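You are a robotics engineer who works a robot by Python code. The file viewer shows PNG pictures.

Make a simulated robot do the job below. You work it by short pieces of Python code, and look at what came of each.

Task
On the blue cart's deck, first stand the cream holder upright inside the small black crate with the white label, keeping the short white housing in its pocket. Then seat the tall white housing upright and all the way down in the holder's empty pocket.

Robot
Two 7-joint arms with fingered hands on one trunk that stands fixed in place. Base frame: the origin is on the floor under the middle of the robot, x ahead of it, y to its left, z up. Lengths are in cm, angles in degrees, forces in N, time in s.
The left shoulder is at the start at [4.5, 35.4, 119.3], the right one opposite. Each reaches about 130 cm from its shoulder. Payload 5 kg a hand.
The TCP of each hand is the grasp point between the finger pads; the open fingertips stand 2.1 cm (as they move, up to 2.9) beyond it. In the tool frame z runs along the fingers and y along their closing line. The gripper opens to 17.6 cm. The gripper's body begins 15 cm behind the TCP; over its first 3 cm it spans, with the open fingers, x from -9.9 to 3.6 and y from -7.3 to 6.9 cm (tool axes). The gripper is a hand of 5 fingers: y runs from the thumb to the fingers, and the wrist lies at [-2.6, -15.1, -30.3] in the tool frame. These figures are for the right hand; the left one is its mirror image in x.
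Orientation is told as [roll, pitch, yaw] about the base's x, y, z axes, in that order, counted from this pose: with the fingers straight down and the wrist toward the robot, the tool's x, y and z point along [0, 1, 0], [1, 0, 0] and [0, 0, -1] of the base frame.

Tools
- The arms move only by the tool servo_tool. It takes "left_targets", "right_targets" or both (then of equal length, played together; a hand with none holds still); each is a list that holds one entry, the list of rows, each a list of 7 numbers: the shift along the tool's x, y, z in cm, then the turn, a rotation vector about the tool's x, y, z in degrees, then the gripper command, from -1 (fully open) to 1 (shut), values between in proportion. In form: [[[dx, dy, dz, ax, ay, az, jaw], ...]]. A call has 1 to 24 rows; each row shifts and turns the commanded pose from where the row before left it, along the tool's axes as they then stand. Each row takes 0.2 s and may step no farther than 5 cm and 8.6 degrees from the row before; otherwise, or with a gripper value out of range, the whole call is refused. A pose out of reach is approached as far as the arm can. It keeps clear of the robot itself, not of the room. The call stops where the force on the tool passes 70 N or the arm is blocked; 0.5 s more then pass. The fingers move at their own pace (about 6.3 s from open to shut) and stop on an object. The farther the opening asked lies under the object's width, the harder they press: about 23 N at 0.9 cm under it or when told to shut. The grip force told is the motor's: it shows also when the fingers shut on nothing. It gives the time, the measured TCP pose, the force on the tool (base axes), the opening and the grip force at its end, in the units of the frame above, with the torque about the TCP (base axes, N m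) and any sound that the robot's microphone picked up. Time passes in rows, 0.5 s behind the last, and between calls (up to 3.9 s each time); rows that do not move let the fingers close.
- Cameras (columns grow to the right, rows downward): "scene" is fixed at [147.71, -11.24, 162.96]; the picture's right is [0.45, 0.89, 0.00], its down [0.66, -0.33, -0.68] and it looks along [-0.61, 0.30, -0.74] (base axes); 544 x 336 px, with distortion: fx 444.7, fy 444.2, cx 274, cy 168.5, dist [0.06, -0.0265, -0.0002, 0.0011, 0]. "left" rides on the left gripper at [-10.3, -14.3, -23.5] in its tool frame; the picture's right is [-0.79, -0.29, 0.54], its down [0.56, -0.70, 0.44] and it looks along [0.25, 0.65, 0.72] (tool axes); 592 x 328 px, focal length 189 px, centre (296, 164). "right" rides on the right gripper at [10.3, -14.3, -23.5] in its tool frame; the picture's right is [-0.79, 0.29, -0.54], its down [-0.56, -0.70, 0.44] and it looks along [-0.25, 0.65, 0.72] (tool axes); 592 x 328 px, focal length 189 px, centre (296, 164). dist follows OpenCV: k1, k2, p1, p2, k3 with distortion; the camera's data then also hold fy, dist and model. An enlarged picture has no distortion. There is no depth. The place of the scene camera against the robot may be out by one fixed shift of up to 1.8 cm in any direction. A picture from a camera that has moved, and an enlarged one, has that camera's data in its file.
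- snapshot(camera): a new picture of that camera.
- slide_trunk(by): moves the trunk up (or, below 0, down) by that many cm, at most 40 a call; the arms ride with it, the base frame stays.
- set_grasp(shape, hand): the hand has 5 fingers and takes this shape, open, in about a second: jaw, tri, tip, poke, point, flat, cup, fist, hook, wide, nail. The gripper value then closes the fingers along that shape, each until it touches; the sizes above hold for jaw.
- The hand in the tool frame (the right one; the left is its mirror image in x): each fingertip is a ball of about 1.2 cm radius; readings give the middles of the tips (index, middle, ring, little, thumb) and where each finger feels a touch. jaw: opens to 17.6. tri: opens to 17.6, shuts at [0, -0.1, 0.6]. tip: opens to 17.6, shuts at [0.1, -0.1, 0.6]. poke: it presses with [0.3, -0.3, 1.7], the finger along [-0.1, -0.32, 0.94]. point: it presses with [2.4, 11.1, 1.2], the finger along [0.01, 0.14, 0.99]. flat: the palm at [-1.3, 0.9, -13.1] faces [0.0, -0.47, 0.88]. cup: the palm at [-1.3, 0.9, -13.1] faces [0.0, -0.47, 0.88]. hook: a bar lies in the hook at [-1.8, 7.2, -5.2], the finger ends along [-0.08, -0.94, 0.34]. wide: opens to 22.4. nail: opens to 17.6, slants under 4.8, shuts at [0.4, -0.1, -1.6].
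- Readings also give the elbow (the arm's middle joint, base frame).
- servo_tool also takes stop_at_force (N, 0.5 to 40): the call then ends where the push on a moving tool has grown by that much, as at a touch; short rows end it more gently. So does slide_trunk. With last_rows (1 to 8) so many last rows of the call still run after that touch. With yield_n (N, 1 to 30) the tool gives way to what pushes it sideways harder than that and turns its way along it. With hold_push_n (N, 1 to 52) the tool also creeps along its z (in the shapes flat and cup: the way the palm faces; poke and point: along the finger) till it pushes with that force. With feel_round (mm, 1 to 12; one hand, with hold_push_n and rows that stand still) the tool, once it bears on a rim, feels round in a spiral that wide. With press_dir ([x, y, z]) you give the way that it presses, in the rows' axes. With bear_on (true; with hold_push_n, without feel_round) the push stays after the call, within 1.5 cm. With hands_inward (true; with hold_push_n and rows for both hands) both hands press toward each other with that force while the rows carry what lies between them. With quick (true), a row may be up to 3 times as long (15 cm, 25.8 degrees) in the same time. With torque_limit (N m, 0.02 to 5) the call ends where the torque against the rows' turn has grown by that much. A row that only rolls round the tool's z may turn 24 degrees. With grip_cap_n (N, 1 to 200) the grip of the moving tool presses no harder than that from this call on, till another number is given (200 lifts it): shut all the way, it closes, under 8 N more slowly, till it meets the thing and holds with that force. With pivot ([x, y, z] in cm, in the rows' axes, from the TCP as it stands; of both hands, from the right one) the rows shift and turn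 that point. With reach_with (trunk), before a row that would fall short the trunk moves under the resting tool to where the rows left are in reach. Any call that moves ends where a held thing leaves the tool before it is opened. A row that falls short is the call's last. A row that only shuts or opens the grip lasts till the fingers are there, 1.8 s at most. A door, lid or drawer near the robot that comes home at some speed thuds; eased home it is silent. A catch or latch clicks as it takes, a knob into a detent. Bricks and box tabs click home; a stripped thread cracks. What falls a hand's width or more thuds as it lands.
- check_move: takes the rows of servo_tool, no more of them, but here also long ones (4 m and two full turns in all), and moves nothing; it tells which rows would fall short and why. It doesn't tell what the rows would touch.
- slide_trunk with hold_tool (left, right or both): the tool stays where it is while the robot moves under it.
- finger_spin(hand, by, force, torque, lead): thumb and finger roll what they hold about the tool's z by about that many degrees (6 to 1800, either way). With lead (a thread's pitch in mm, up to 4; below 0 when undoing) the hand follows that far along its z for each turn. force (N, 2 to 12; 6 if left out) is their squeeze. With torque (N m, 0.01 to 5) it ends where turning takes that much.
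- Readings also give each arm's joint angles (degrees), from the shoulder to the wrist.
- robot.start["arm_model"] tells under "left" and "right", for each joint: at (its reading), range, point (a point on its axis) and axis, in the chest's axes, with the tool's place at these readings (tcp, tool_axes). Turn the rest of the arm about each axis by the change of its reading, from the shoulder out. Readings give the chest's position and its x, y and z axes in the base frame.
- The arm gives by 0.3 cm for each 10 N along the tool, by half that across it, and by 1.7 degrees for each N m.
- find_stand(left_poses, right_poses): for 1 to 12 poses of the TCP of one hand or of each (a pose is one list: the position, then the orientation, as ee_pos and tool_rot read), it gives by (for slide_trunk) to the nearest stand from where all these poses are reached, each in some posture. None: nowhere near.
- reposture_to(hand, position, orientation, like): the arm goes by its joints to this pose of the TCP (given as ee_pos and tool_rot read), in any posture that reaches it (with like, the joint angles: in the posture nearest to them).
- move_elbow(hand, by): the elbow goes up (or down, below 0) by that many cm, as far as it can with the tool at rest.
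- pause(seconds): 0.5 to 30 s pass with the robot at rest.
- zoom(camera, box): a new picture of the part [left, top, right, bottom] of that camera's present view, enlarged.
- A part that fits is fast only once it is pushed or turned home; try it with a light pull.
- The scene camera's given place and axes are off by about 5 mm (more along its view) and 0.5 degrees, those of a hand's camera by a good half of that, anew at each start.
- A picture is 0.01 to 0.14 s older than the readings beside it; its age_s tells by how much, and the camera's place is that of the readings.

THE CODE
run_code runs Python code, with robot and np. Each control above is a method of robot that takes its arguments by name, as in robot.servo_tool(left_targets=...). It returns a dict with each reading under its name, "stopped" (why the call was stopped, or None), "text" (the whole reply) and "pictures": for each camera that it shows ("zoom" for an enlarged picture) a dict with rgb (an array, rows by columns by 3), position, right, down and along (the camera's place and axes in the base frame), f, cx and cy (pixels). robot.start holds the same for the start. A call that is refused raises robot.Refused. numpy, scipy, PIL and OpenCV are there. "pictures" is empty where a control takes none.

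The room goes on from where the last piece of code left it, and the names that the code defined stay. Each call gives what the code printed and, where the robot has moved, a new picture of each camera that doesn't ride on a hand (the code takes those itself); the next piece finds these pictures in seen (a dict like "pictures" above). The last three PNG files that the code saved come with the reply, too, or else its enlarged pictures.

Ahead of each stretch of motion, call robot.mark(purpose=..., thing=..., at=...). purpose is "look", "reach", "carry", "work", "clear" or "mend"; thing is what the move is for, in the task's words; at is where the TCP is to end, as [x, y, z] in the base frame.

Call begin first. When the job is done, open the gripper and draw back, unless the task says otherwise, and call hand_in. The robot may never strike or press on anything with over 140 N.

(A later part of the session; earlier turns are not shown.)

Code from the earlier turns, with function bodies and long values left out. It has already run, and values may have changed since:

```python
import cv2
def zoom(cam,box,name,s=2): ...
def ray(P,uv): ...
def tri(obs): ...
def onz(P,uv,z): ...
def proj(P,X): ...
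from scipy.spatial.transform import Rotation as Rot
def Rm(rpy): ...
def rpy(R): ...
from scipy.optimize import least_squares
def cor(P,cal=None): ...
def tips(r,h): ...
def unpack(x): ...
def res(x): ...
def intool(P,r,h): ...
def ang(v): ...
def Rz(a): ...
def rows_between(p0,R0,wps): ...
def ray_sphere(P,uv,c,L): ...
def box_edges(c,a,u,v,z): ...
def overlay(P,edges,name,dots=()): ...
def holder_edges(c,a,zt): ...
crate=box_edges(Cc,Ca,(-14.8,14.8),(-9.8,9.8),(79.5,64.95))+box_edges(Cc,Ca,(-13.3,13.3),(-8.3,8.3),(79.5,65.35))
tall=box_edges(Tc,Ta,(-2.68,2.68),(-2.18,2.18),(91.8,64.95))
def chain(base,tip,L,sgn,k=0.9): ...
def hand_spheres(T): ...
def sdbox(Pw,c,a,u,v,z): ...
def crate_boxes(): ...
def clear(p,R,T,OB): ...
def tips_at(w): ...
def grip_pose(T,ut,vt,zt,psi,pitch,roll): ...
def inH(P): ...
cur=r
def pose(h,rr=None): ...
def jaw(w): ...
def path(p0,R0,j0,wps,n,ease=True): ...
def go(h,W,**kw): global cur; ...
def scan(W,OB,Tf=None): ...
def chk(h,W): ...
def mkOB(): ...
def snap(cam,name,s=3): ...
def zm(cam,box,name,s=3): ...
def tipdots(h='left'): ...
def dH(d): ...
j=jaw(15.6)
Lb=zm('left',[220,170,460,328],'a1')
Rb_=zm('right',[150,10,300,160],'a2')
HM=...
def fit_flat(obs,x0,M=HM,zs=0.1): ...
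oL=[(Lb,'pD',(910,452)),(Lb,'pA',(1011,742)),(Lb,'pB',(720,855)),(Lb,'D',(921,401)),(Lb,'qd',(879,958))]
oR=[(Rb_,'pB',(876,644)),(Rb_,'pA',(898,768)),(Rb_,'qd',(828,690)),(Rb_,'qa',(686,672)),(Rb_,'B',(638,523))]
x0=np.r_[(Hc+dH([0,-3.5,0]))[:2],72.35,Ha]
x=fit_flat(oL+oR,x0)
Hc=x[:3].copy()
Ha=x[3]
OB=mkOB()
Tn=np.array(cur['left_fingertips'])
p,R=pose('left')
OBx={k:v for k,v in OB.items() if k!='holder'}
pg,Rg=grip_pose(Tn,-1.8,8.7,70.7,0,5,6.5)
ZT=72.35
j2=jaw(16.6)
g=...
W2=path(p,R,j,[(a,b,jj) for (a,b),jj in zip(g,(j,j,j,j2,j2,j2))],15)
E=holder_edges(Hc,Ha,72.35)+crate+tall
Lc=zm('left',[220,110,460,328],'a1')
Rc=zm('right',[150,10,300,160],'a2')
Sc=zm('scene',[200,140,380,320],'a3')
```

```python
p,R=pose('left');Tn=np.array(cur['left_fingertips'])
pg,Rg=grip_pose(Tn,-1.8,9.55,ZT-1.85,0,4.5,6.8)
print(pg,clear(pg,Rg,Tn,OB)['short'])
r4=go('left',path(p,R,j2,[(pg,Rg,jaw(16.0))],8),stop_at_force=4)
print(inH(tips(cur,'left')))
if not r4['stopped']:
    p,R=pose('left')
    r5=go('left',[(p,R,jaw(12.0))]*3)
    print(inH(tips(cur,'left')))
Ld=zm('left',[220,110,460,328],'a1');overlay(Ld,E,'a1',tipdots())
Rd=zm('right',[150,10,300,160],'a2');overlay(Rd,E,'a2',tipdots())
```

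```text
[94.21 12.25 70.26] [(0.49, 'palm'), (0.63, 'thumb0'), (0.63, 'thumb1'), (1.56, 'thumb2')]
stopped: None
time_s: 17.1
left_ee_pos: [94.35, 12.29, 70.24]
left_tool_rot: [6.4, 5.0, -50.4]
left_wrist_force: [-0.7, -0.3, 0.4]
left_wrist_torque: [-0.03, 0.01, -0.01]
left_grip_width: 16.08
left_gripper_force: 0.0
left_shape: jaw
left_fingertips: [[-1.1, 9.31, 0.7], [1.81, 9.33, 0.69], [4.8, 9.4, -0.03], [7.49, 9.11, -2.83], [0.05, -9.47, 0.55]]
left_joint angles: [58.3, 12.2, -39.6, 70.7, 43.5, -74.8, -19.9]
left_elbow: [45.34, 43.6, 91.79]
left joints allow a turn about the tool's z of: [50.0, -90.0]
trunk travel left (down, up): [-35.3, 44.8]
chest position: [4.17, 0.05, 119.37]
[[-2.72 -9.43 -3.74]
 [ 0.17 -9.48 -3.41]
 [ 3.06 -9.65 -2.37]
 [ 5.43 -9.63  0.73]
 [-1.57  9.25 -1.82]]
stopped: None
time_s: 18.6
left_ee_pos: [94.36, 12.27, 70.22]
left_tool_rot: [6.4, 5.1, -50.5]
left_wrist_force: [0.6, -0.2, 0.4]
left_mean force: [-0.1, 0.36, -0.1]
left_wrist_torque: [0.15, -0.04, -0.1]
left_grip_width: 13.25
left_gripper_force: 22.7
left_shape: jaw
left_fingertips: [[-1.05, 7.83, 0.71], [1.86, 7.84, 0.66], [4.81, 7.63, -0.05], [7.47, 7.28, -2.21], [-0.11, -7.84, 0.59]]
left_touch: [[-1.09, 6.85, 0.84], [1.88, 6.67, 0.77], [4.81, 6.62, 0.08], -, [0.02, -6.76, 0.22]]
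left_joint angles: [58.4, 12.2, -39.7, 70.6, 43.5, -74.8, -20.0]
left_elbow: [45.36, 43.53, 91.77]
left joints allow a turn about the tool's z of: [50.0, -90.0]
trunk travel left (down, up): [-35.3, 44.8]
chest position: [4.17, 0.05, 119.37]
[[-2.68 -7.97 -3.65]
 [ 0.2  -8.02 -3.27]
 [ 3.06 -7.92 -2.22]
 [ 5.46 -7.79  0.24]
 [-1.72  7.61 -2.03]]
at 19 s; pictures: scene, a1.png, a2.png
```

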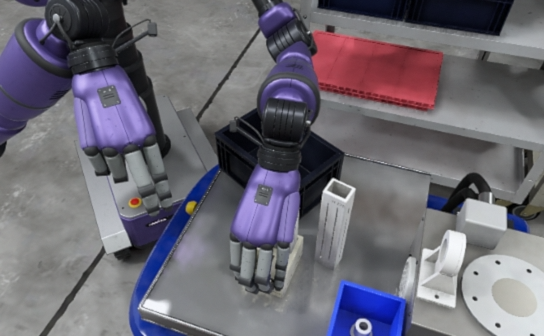

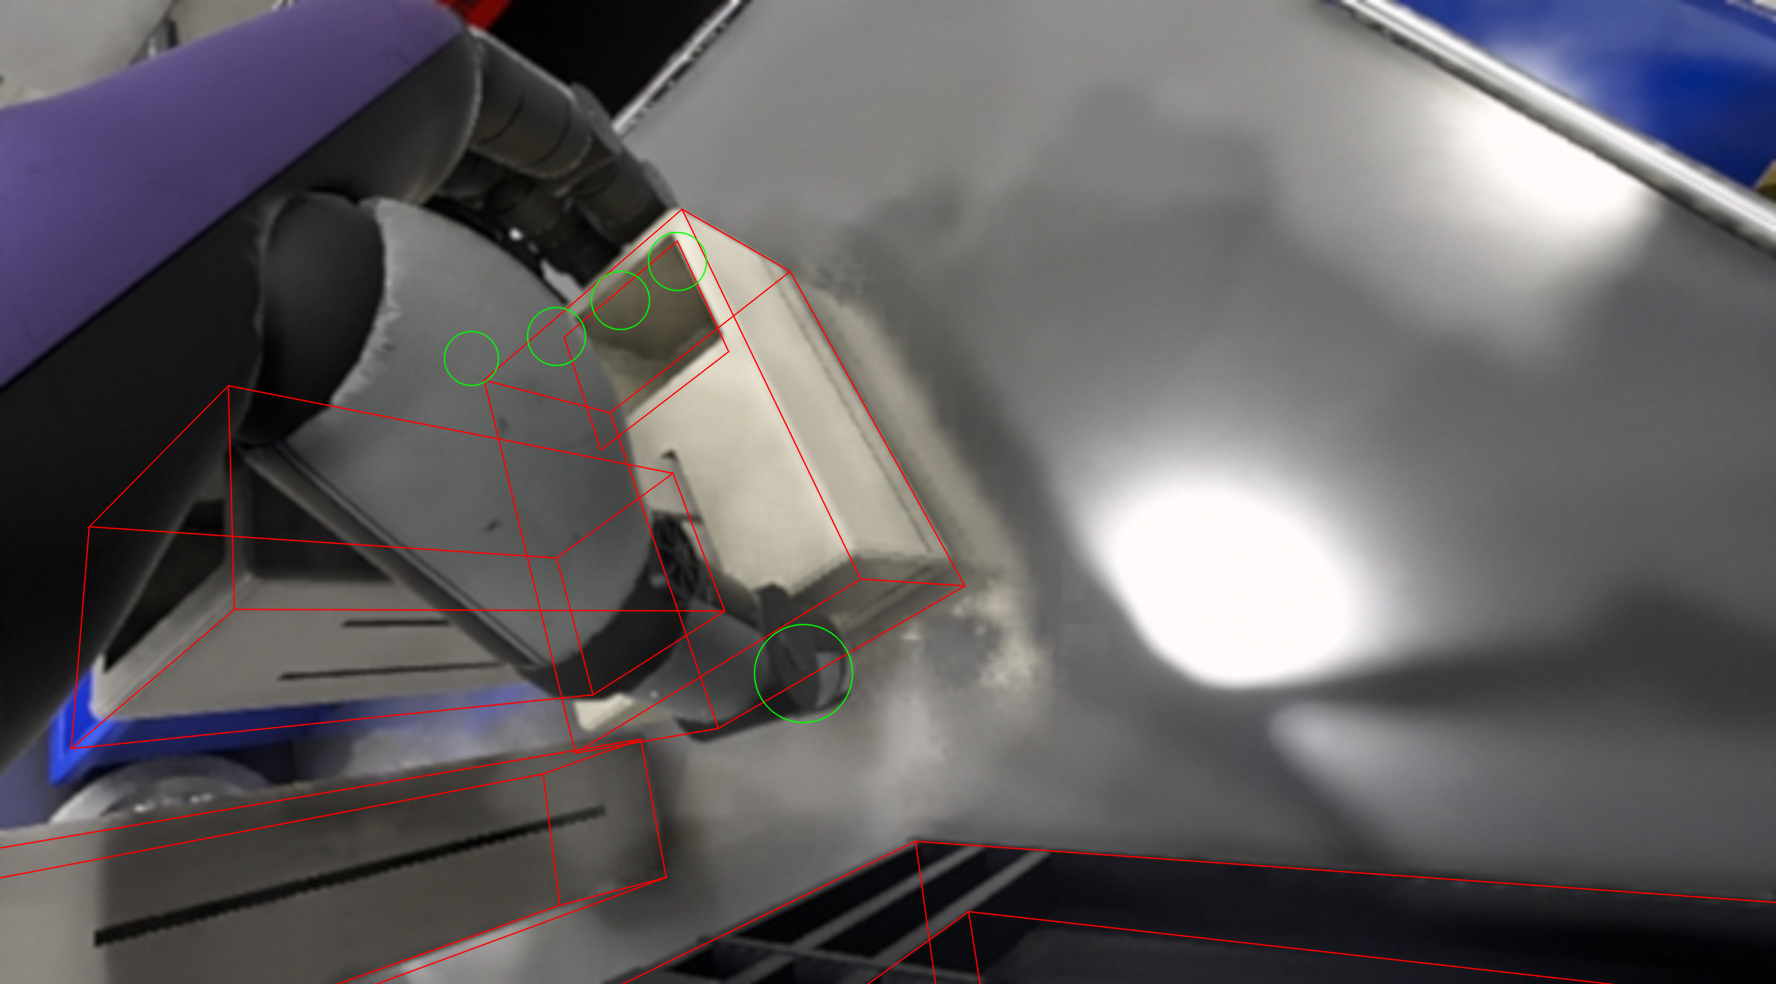

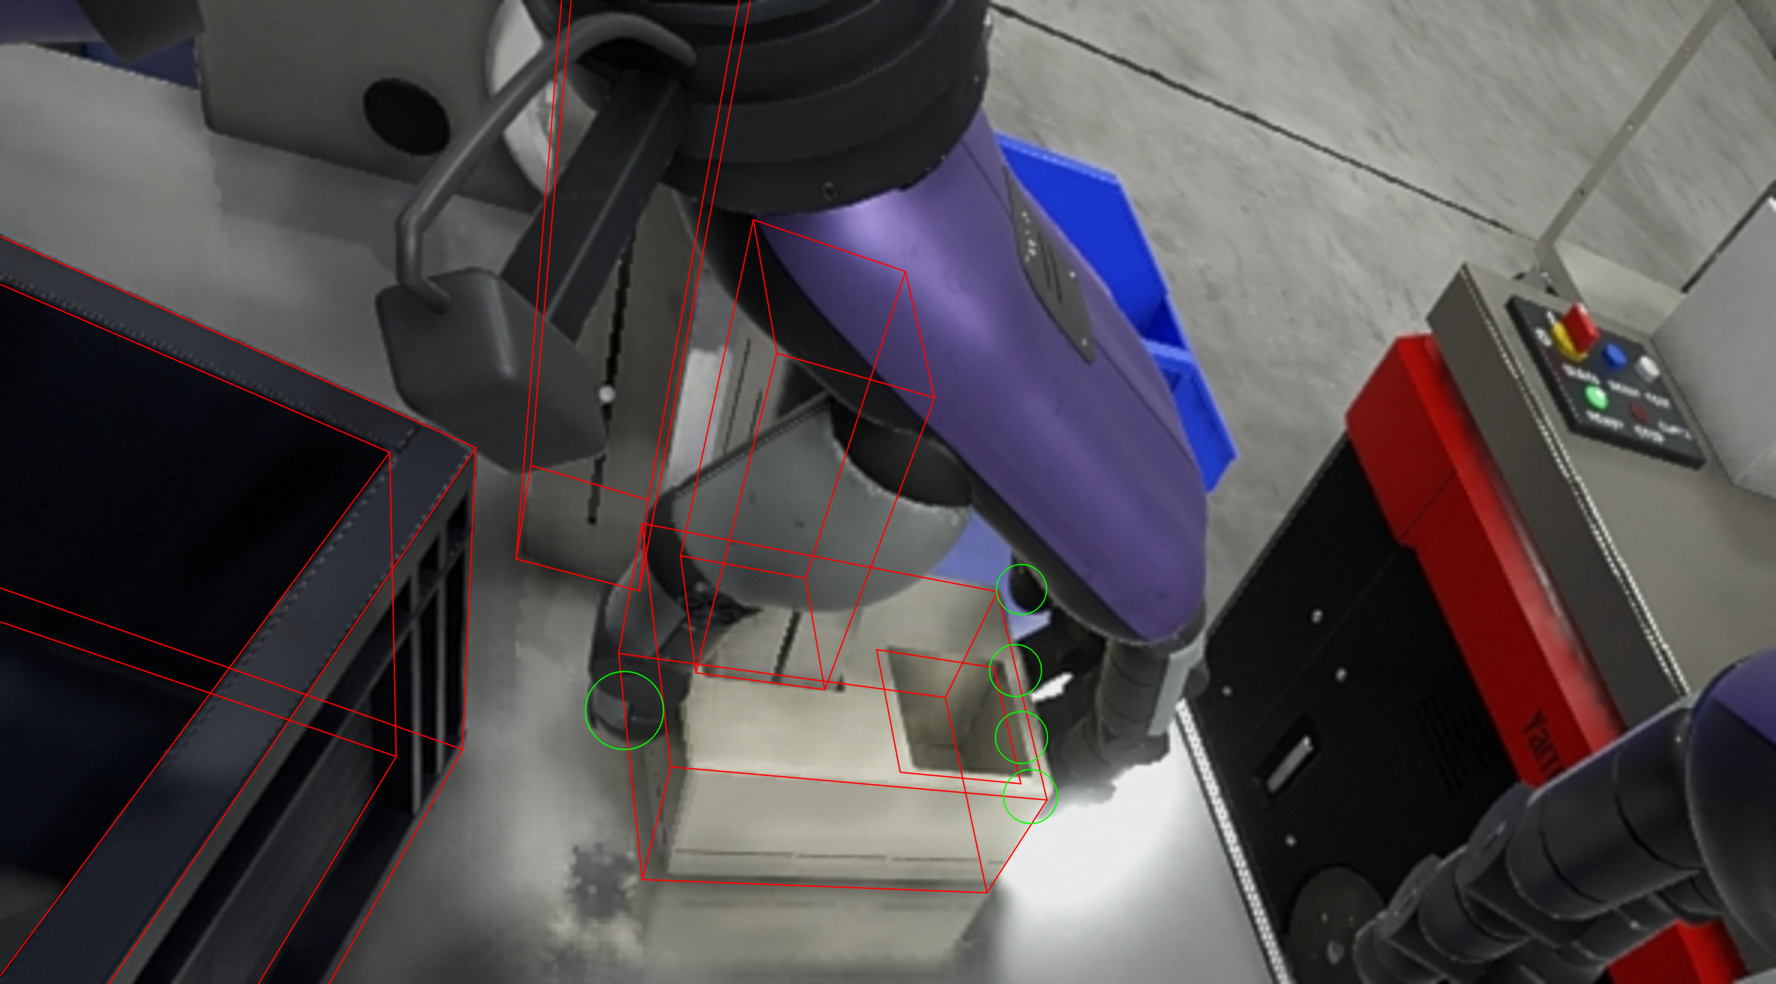

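```python
x1=fit_flat([(Ld,'pD',(671,232)),(Ld,'pA',(721,337)),(Ld,'A',(847,547)),(Ld,'qd',(674,450)),(Rd,'pB',(887,646)),(Rd,'pA',(913,767)),(Rd,'pD',(1032,774)),(Rd,'qd',(844,692)),(Rd,'A',(687,766))],np.r_[Hc,Ha]);print(x1)
p,R=pose('left');p_pick,R_pick=p.copy(),R.copy()
Hrel=(R.T@(x1[:3]-p),R.T@Rz(x1[3]))
jg=jaw(12.0)
robot.mark(purpose='carry',thing='cream holder',at=[70.3,25.8,70.6])
r6=go('left',path(p,R,jg,[(p+[0,0,9],R,jg)],9))
def edges3(c,Rr,u,v,z):
    return [(c+Rr@a,c+Rr@b) for a,b in box_edges((0,0),0,u,v,z)]
def holder3(c,Rr): return edges3(c,Rr,(-5.3,5.3),(-6.72,6.7),(0,-7.4))+edges3(c,Rr,(-4.7,1.06),(-5.77,-1.01),(0,))+edges3(c,Rr,(-1.25,4.12),(1.25,5.6),(13.85,0))
p,R=pose('left');E=holder3(p+R@Hrel[0],R@Hrel[1])
Le=zm('left',[220,110,460,328],'a1');overlay(Le,E,'a1')
Re=zm('right',[150,10,300,160],'a2');overlay(Re,E,'a2')
```

```text
res px [-5.  1. -2.  1.  2.  7. -5.  0. -2.  2.  1.  3.  0.  5. -0.  3.  5.  2.]
[95.72 13.27 72.48 41.57]
stopped: None
time_s: 20.9
left_ee_pos: [94.1, 12.28, 79.35]
left_tool_rot: [6.3, 4.8, -50.4]
left_wrist_force: [0.5, -0.4, -5.0]
left_wrist_torque: [-0.15, 0.07, 0.0]
left_grip_width: 13.12
left_gripper_force: 23.0
left_shape: jaw
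left_fingertips: [[-1.15, 7.79, 0.81], [1.86, 7.84, 0.66], [4.78, 7.19, -0.01], [7.47, 7.28, -2.21], [0.01, -7.63, 0.64]]
left_touch: [[-1.06, 6.95, 0.67], [1.83, 6.77, 0.69], -, -, [0.08, -6.74, 0.63]]
left_joint angles: [62.8, 12.5, -38.0, 74.1, 45.2, -81.8, -17.4]
left_elbow: [47.54, 43.85, 95.17]
left joints allow a turn about the tool's z of: [50.0, -100.0]
trunk travel left (down, up): [-35.3, 44.8]
chest position: [4.19, 0.05, 119.37]
at 21 s; pictures: scene, a1.png, a2.png
```

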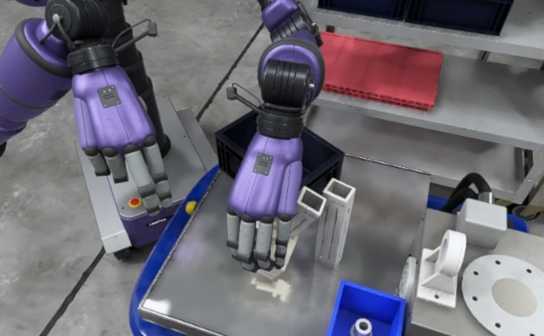

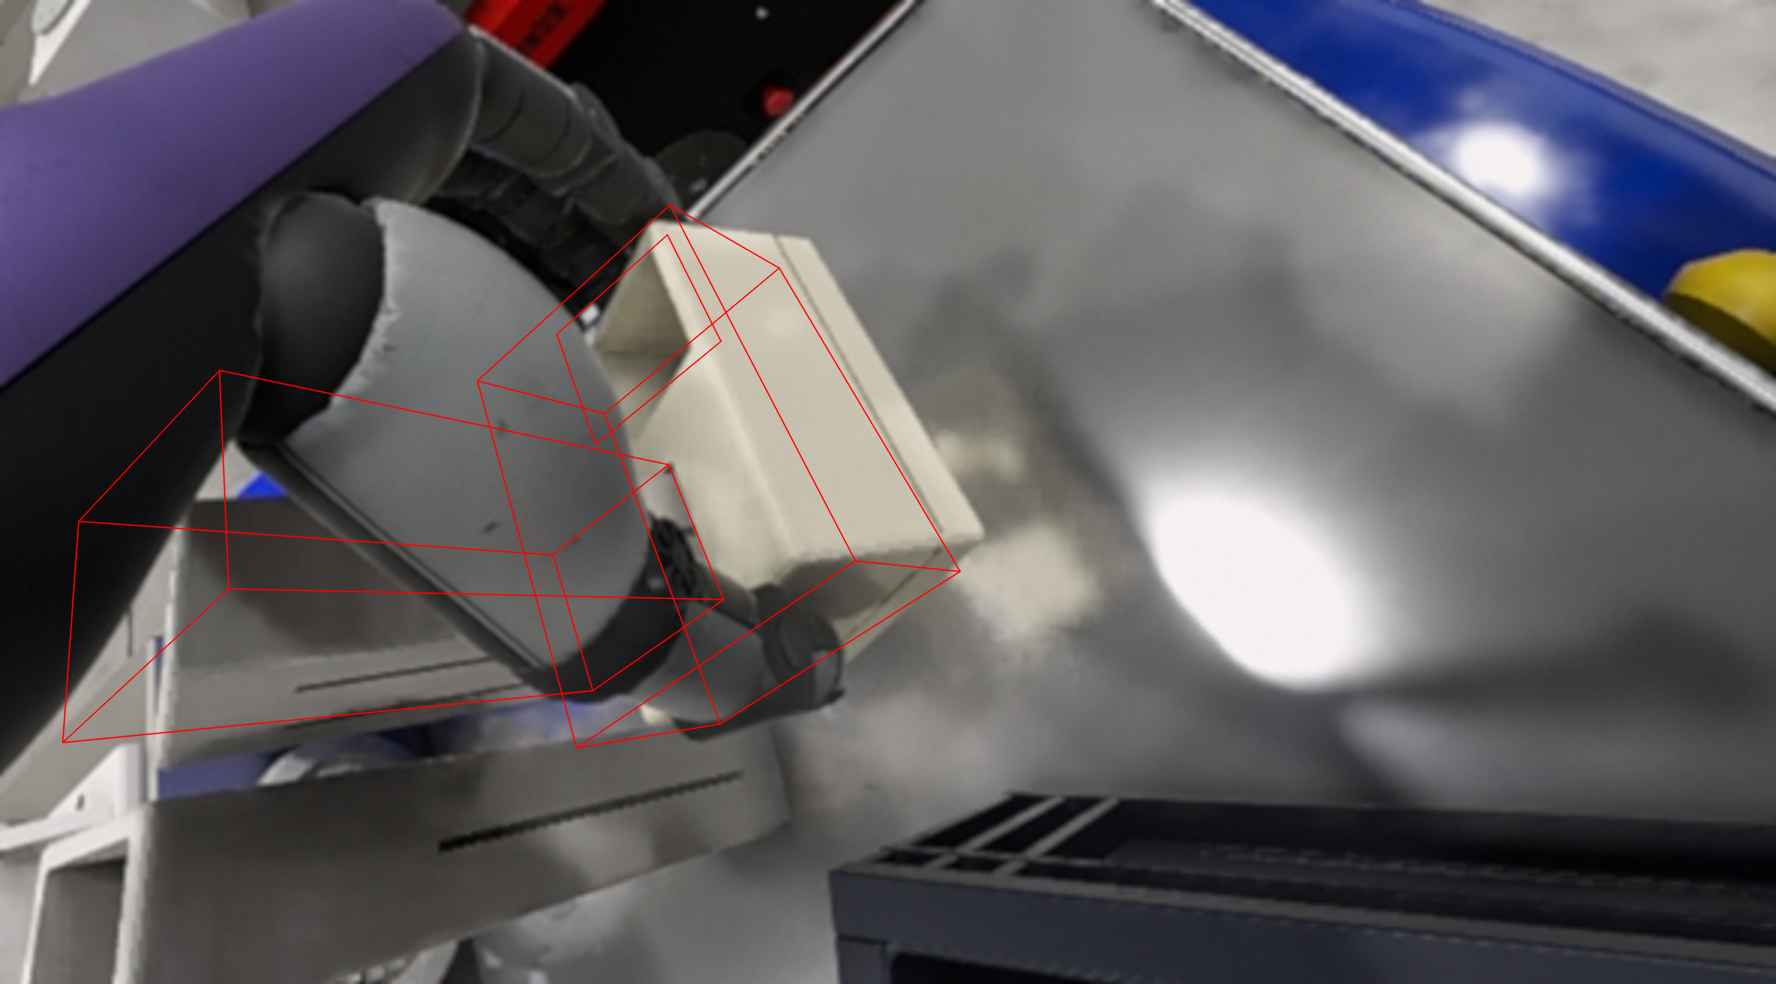

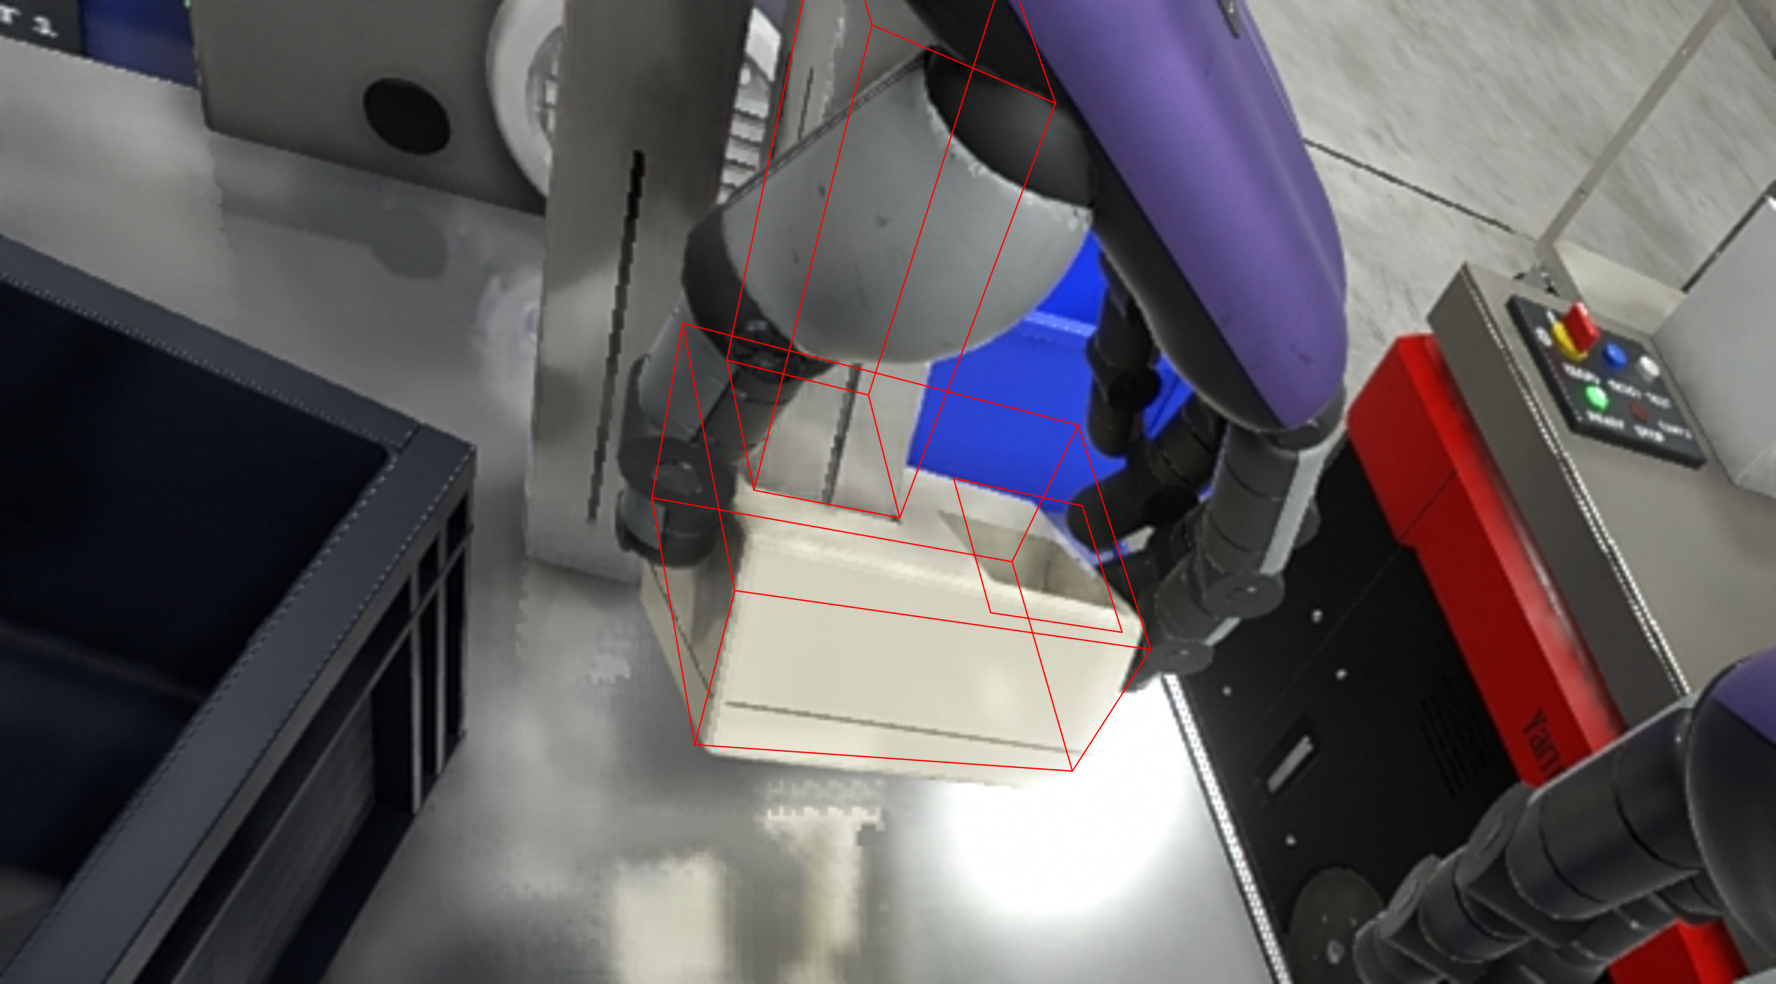

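```python
Sf=zm('scene',[235,160,365,300],'a3');overlay(Sf,tall,'a3')
Lf=zm('left',[220,110,460,328],'a1');overlay(Lf,tall,'a1')
Rf=zm('right',[150,10,300,160],'a2');overlay(Rf,tall,'a2')
```

```text
at 21 s; pictures: a3.png, a1.png, a2.png
```

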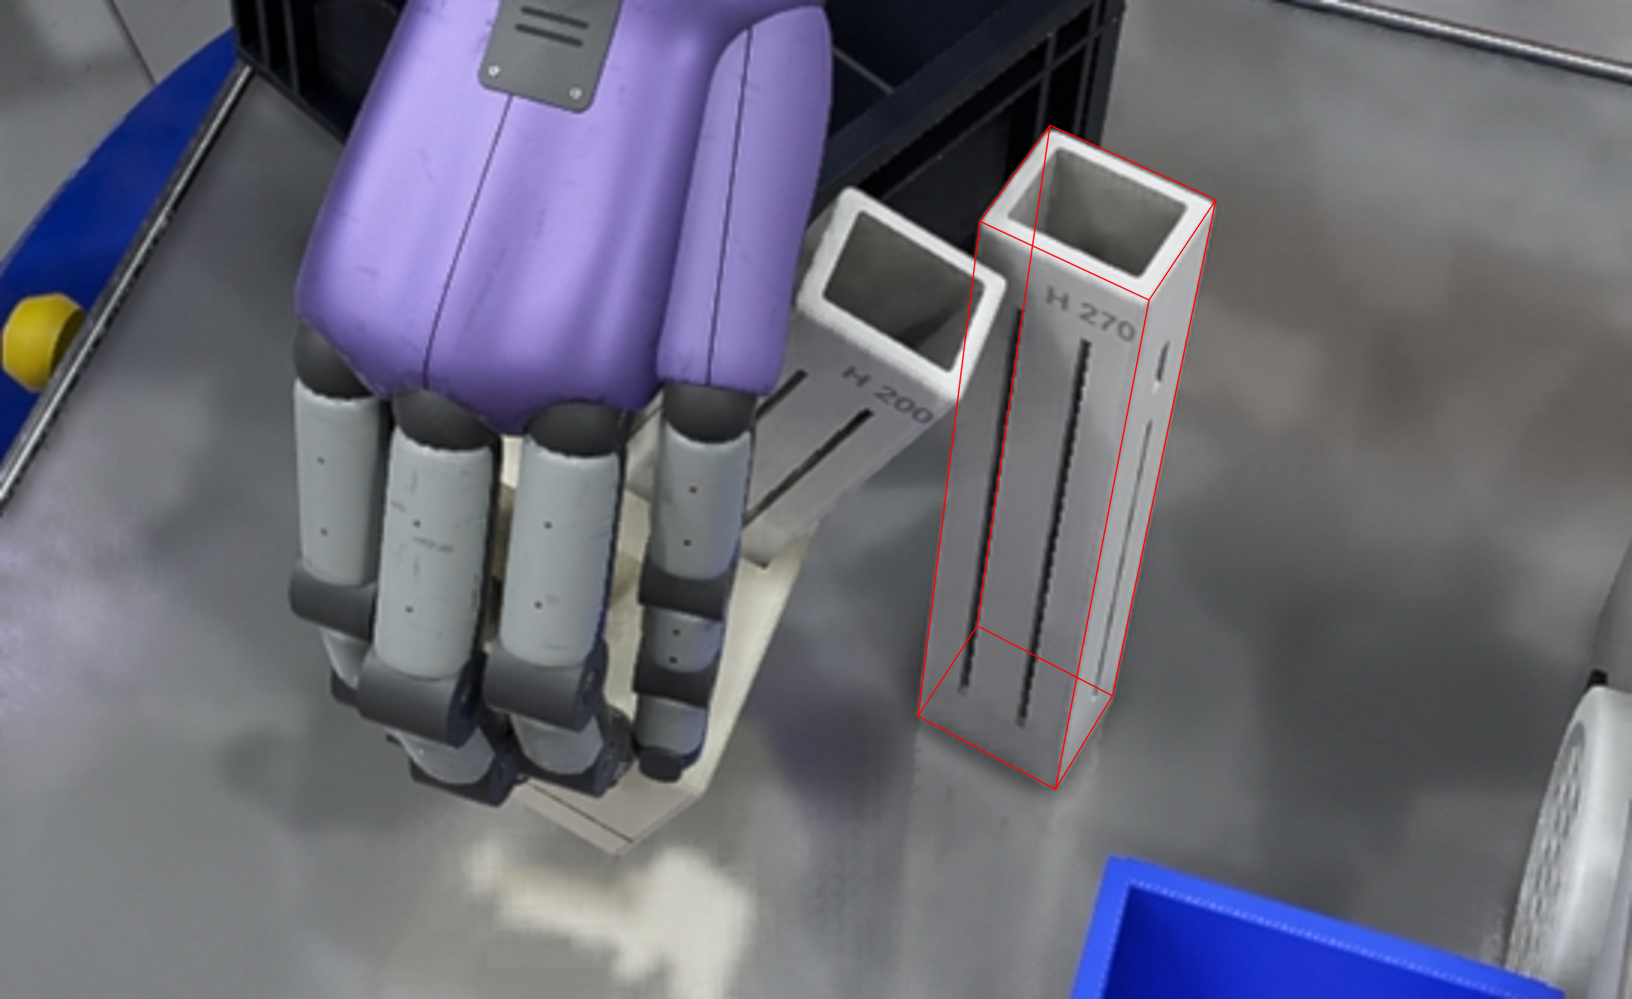

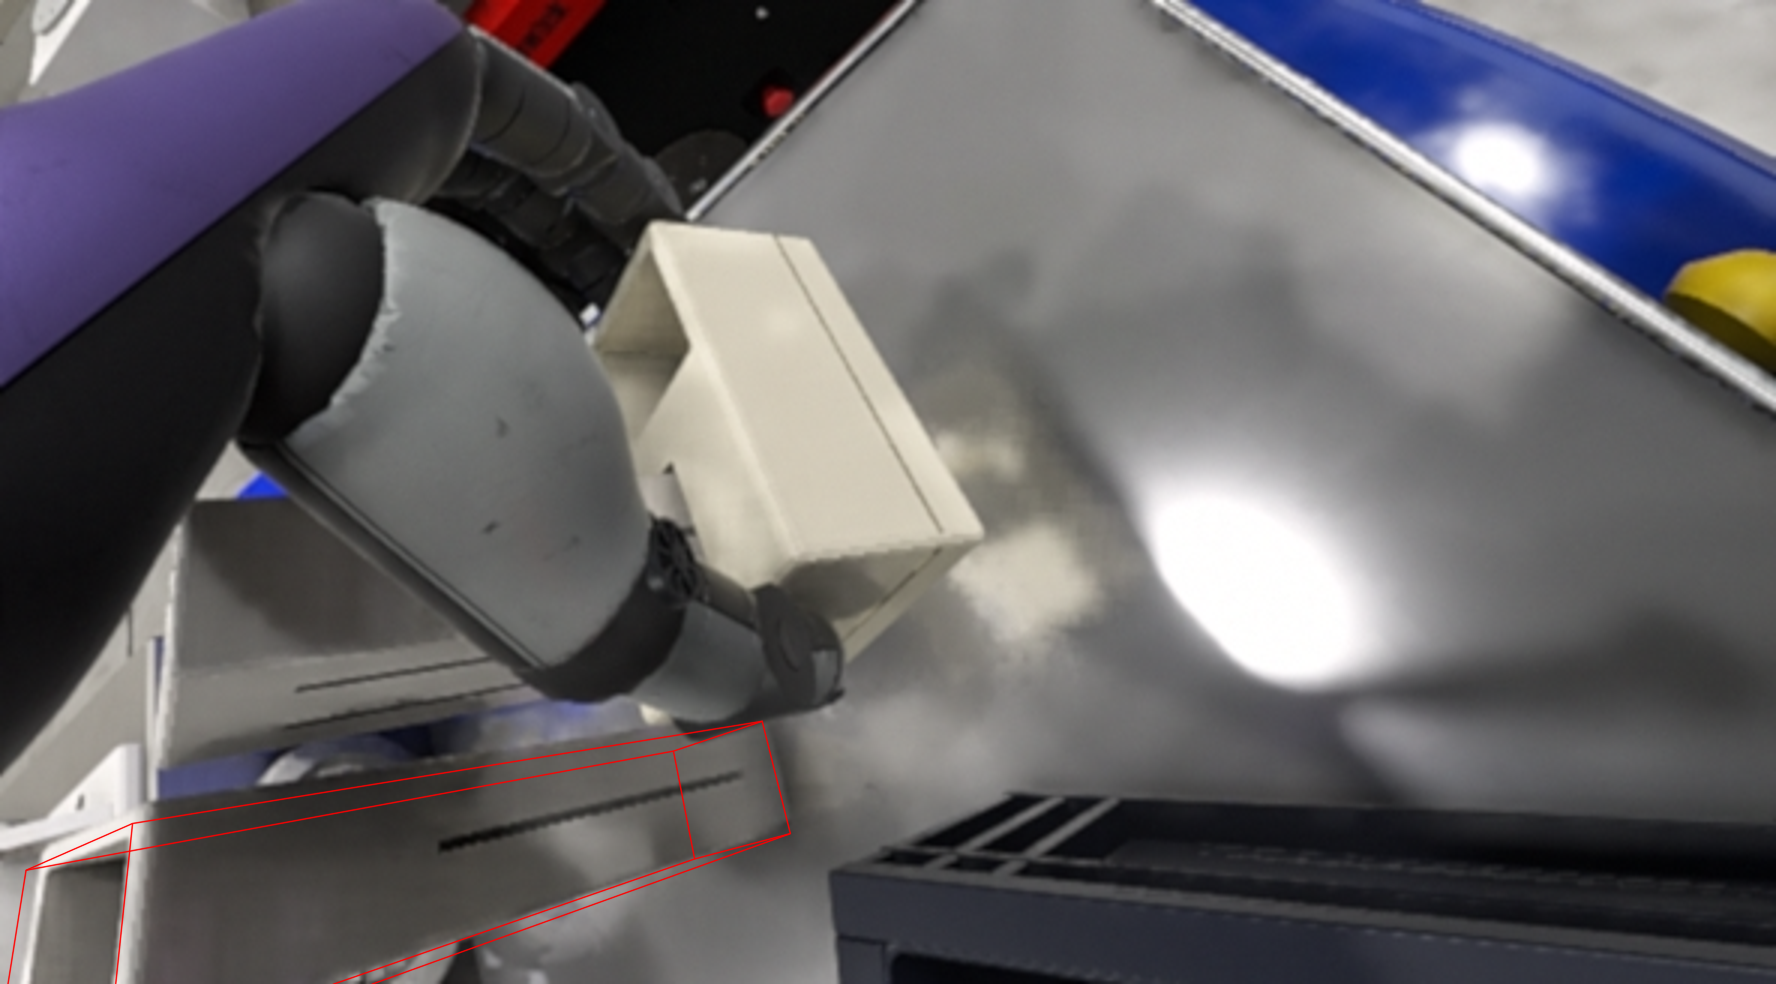

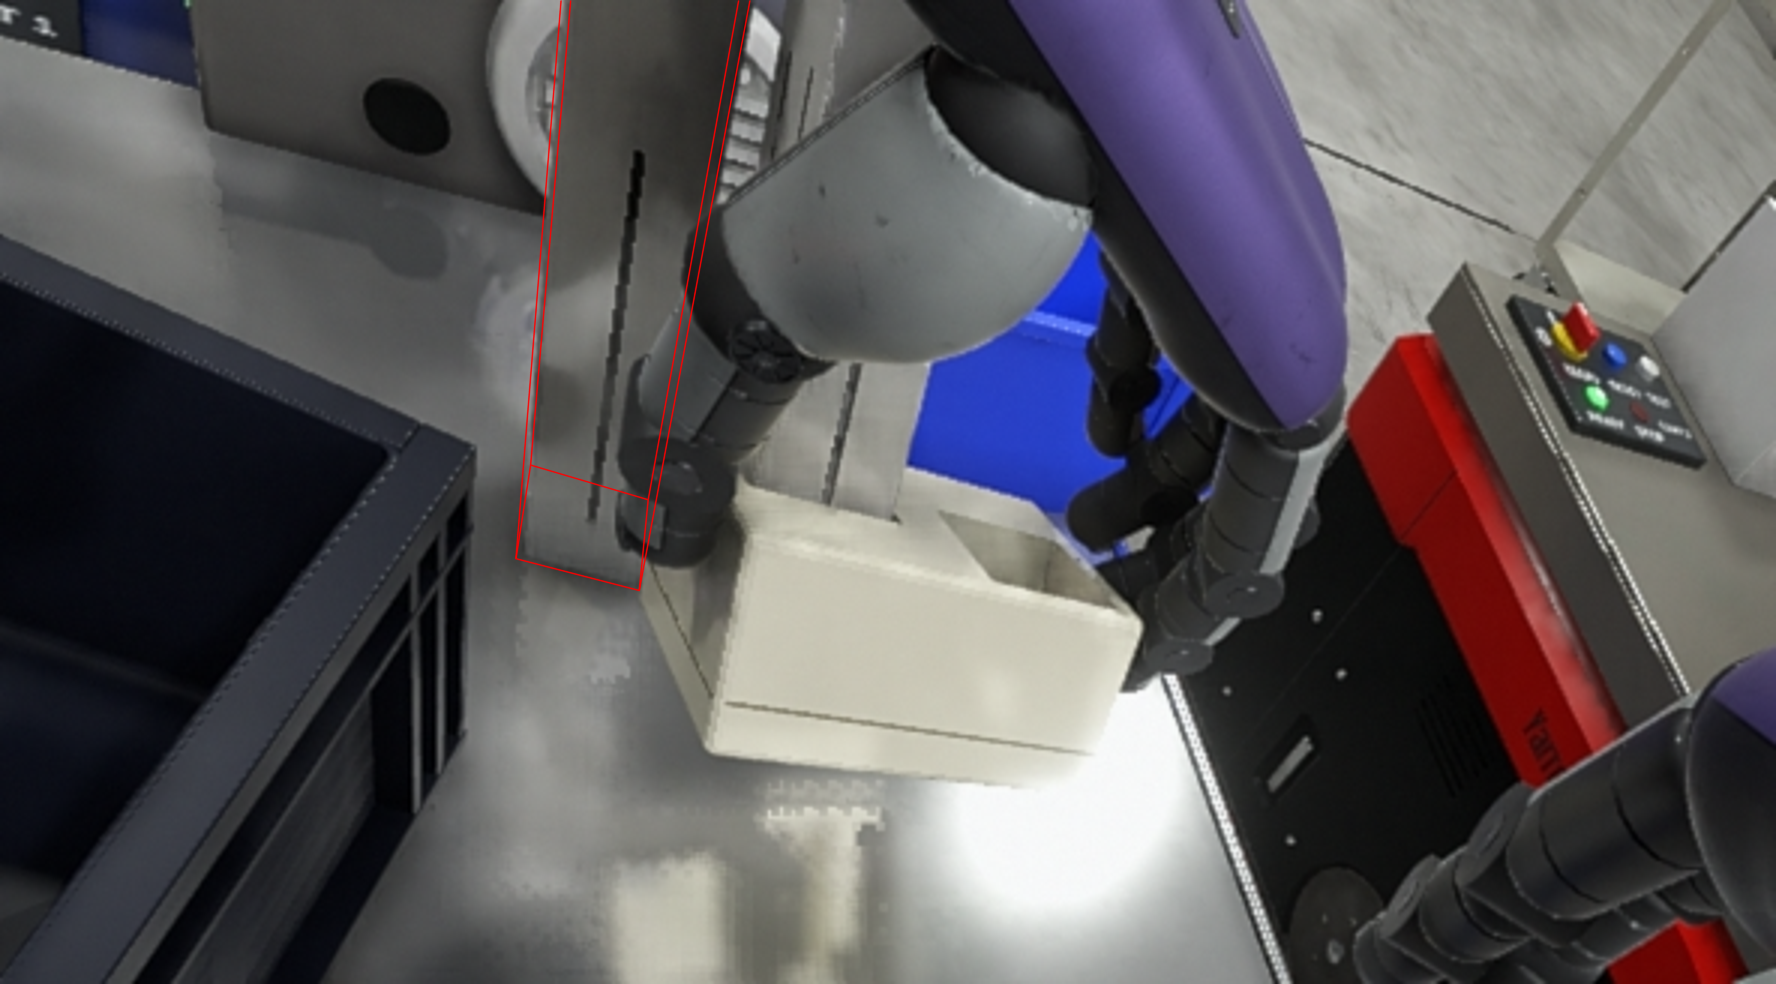

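```python
def fit6(obs,c0,R0,M=HM):
    def f(x):
        Rr=Rot.from_rotvec(x[3:]).as_matrix()@R0
        return np.concatenate([(proj(cor(P),x[:3]+Rr@np.array(M[k]))-uv)/3 for P,k,uv in obs])
    s=least_squares(f,np.r_[c0,0,0,0]);print('res px',(s.fun*3).round(0));return s.x[:3],Rot.from_rotvec(s.x[3:]).as_matrix()@R0
p,R=pose('left')
obs=[(Lf,'D',(652,221)),(Lf,'A',(795,560)),(Lf,'Ab',(984,537)),(Lf,'Db',(811,238)),(Lf,'pA',(691,347)),(Lf,'qd',(672,463)),(Rf,'pB',(938,510)),(Rf,'pA',(994,581)),(Rf,'pD',(1122,611)),(Rf,'pC',(1052,539)),(Rf,'D',(1143,626)),(Rf,'Ab',(705,753)),(Rf,'qd',(902,523)),(Rf,'C',(1036,502)),(Sf,'Cb',(617,855)),(Sf,'qc',(766,569))]
c,Rr=fit6(obs,p+R@Hrel[0],R@Hrel[1])
print(c,Rot.from_matrix(Rr).as_euler('xyz',degrees=True))
print('tips in holder',(tips(cur,'left')-c)@Rr)
print('before',(tips(r5,'left')-x1[:3])@Rz(x1[3]))
for a,b in((Le,Lf),(Re,Rf)):
    A=cv2.cvtColor(a['rgb'],cv2.COLOR_RGB2GRAY).astype(np.float32);B=cv2.cvtColor(b['rgb'],cv2.COLOR_RGB2GRAY).astype(np.float32)
    print(a['age_s'],b['age_s'],np.abs(A-B).mean(),cv2.phaseCorrelate(A[160:260,40:120].copy(),B[160:260,40:120].copy()),cv2.phaseCorrelate(A[60:260,200:380].copy(),B[60:260,200:380].copy()))
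for k in('Ab','Bb','Cb','Db'): print(k,c+Rr@np.array(HM[k]))
overlay(Sf,holder3(c,Rr),'a3')
```

```text
res px [-7.  2. -4.  4.  1.  6. -6.  6. -3.  5. -5.  2. -2.  1.  2.  5. -2.  4.  4.  4.  5.  1.  3.  4.  2.  5. -0. -0. -1. -0. -7. -5.]
[96.23 13.6  79.88] [ 5.2  22.89 43.89]
tips in holder [[-2.94 -7.35 -2.88]
 [-0.39 -7.51 -1.27]
 [ 1.84 -6.98  0.76]
 [ 3.1  -7.16  4.  ]
 [-1.46  8.02 -1.92]]
before [[-2.92 -7.53 -3.77]
 [-0.03 -7.68 -3.4 ]
 [ 2.82 -7.66 -2.35]
 [ 5.23 -7.62  0.11]
 [-1.44  8.01 -2.16]]
0.035 0.035 5.6598344 ((-0.0038603171184945495, 0.05078310600445235), 0.9927122149467468) ((0.015140154263903582, 0.0008659131629826788), 0.9869534149169922)
0.035 0.035 5.544748 ((-0.022757411584890974, -0.003810044183680361), 0.9779382420778274) ((-0.0049369745358802675, -0.00044096642402280395), 0.9966508845223321)
Ab [85.81 13.69 75.73]
Bb [92.78 20.4  71.65]
Cb [101.65  10.5   70.54]
Db [94.68  3.8  74.62]
at 21 s; pictures: a3.png
```

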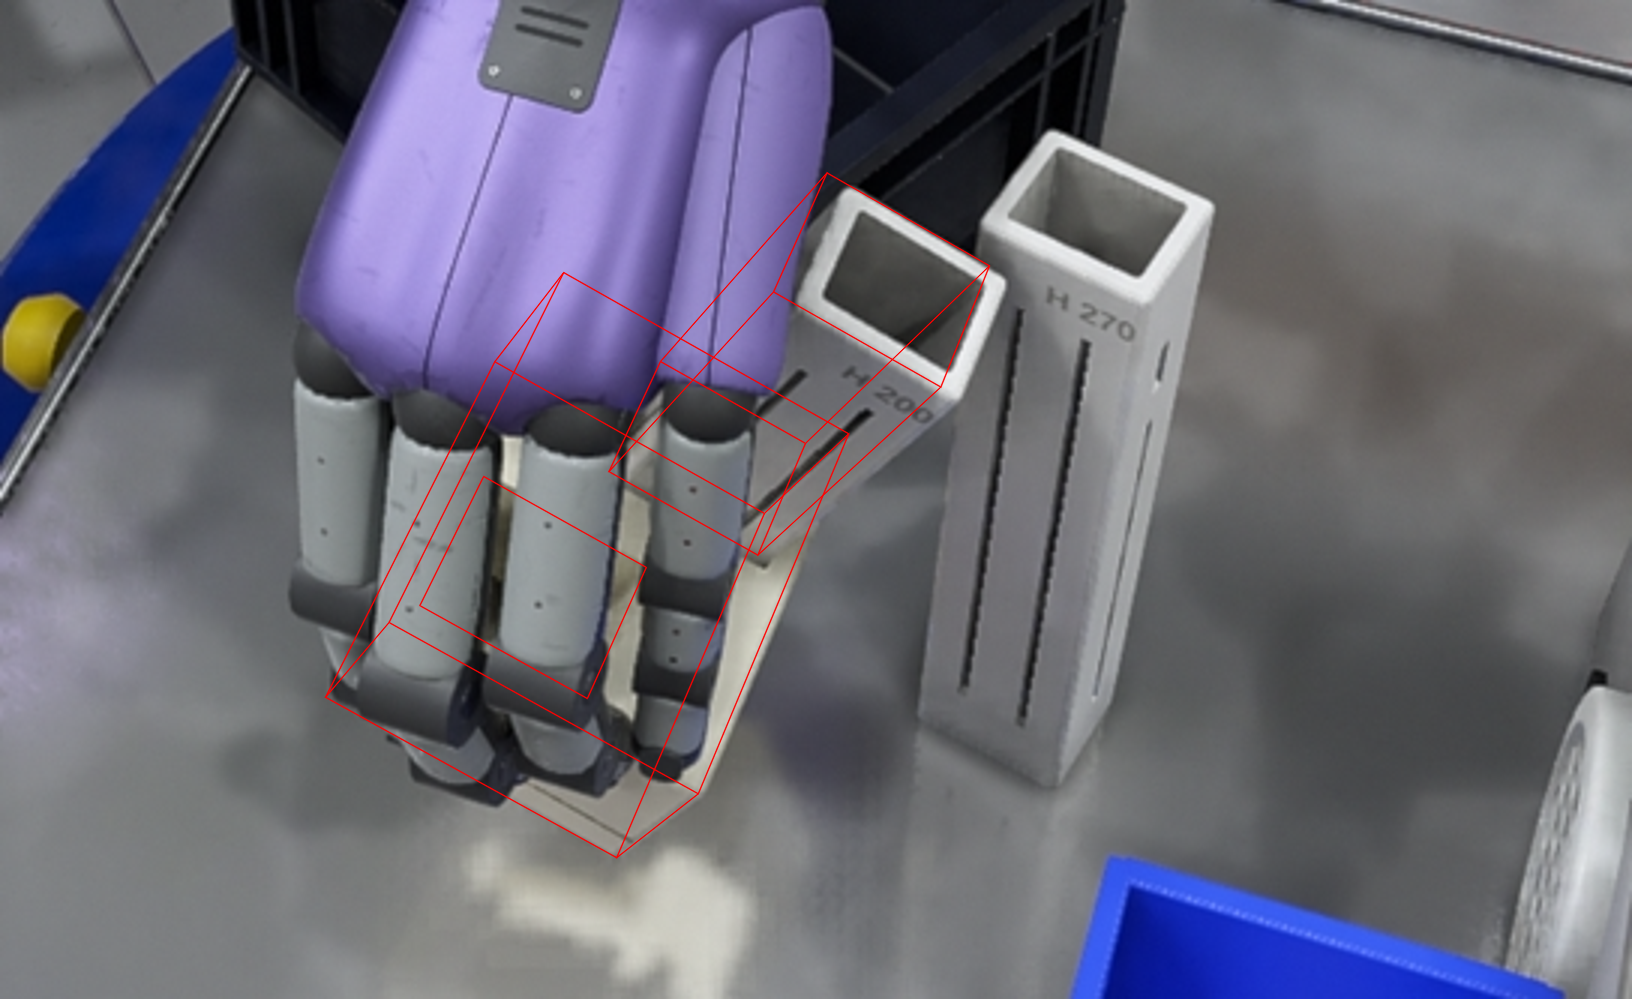

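```python
p,R=pose('left');Hrel=(R.T@(c-p),R.T@Rr)
def hand_for(cH,RH,rel):
    Rt=RH@rel[1].T;return np.array(cH)-Rt@rel[0],Rt
pt,Rt=hand_for([95.8,13.0,74.3],Rz(42),Hrel);print(pt,rpy(Rt))
W=path(p,R,jg,[(pt,Rt,jg)],8)
Tn=np.array(cur['left_fingertips'])
print(scan(W,{'crate':OB['crate'],'tall':OB['tall']},Tn),[round(min((a+b@(Hrel[0]+Hrel[1]@np.array(HM[k])))[2] for k in('Ab','Bb','Cb','Db')),1) for a,b,_ in W])
ck=robot.check_move(left_targets=[rows_between(p,R,W+[(pt-[0,0,2.5],Rt,jg)])]);print(ck['text'])
if 'every row is in reach' in ck['text']:
    robot.mark(purpose='mend',thing='cream holder',at=[float(x) for x in pt-[0,0,2]])
    r7=go('left',W)
    p,R=pose('left');E=holder3(p+R@Hrel[0],R@Hrel[1])
    Lg=zm('left',[220,110,460,328],'a1');overlay(Lg,E,'a1')
    Rg_=zm('right',[150,10,300,160],'a2');overlay(Rg_,E,'a2')
    Sg=zm('scene',[215,160,365,310],'a3');overlay(Sg,E,'a3')
```

```text
[94.01 11.92 72.82] [ 29.44   0.89 -50.07]
{'crate': (3.52, 'thumb2', 2), 'tall': (7.89, 'palm', 0)} [np.float64(70.3), np.float64(69.7), np.float64(69.1), np.float64(68.6), np.float64(68.1), np.float64(67.6), np.float64(67.1), np.float64(66.9)]
every row is in reach
left fingertips at the last pose, as now bent (base frame): [[98.6, 5.6, 69.0], [100.6, 7.3, 70.5], [101.9, 9.1, 72.5], [103.0, 9.8, 75.6], [89.4, 18.1, 69.8]]
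stopped: None
time_s: 23.1
left_ee_pos: [94.04, 12.09, 72.74]
left_tool_rot: [29.7, 1.0, -50.4]
left_wrist_force: [-0.2, -0.3, -4.2]
left_wrist_torque: [-0.12, 0.06, -0.02]
left_grip_width: 13.06
left_gripper_force: 23.1
left_shape: jaw
left_fingertips: [[-1.15, 7.79, 0.81], [1.86, 7.84, 0.66], [4.87, 7.41, -0.01], [7.47, 7.28, -2.21], [-0.18, -7.68, 0.62]]
left_touch: [[-1.03, 6.93, 0.69], [1.87, 6.83, 0.78], -, -, [0.08, -6.62, 0.61]]
left_joint angles: [53.4, 15.9, -47.8, 88.3, 21.6, -70.4, -12.3]
left_elbow: [42.19, 46.32, 88.6]
left joints allow a turn about the tool's z of: [90.0, -70.0]
trunk travel left (down, up): [-35.3, 44.8]
chest position: [4.17, 0.05, 119.38]
at 23 s; pictures: scene, a1.png, a2.png, a3.png
```

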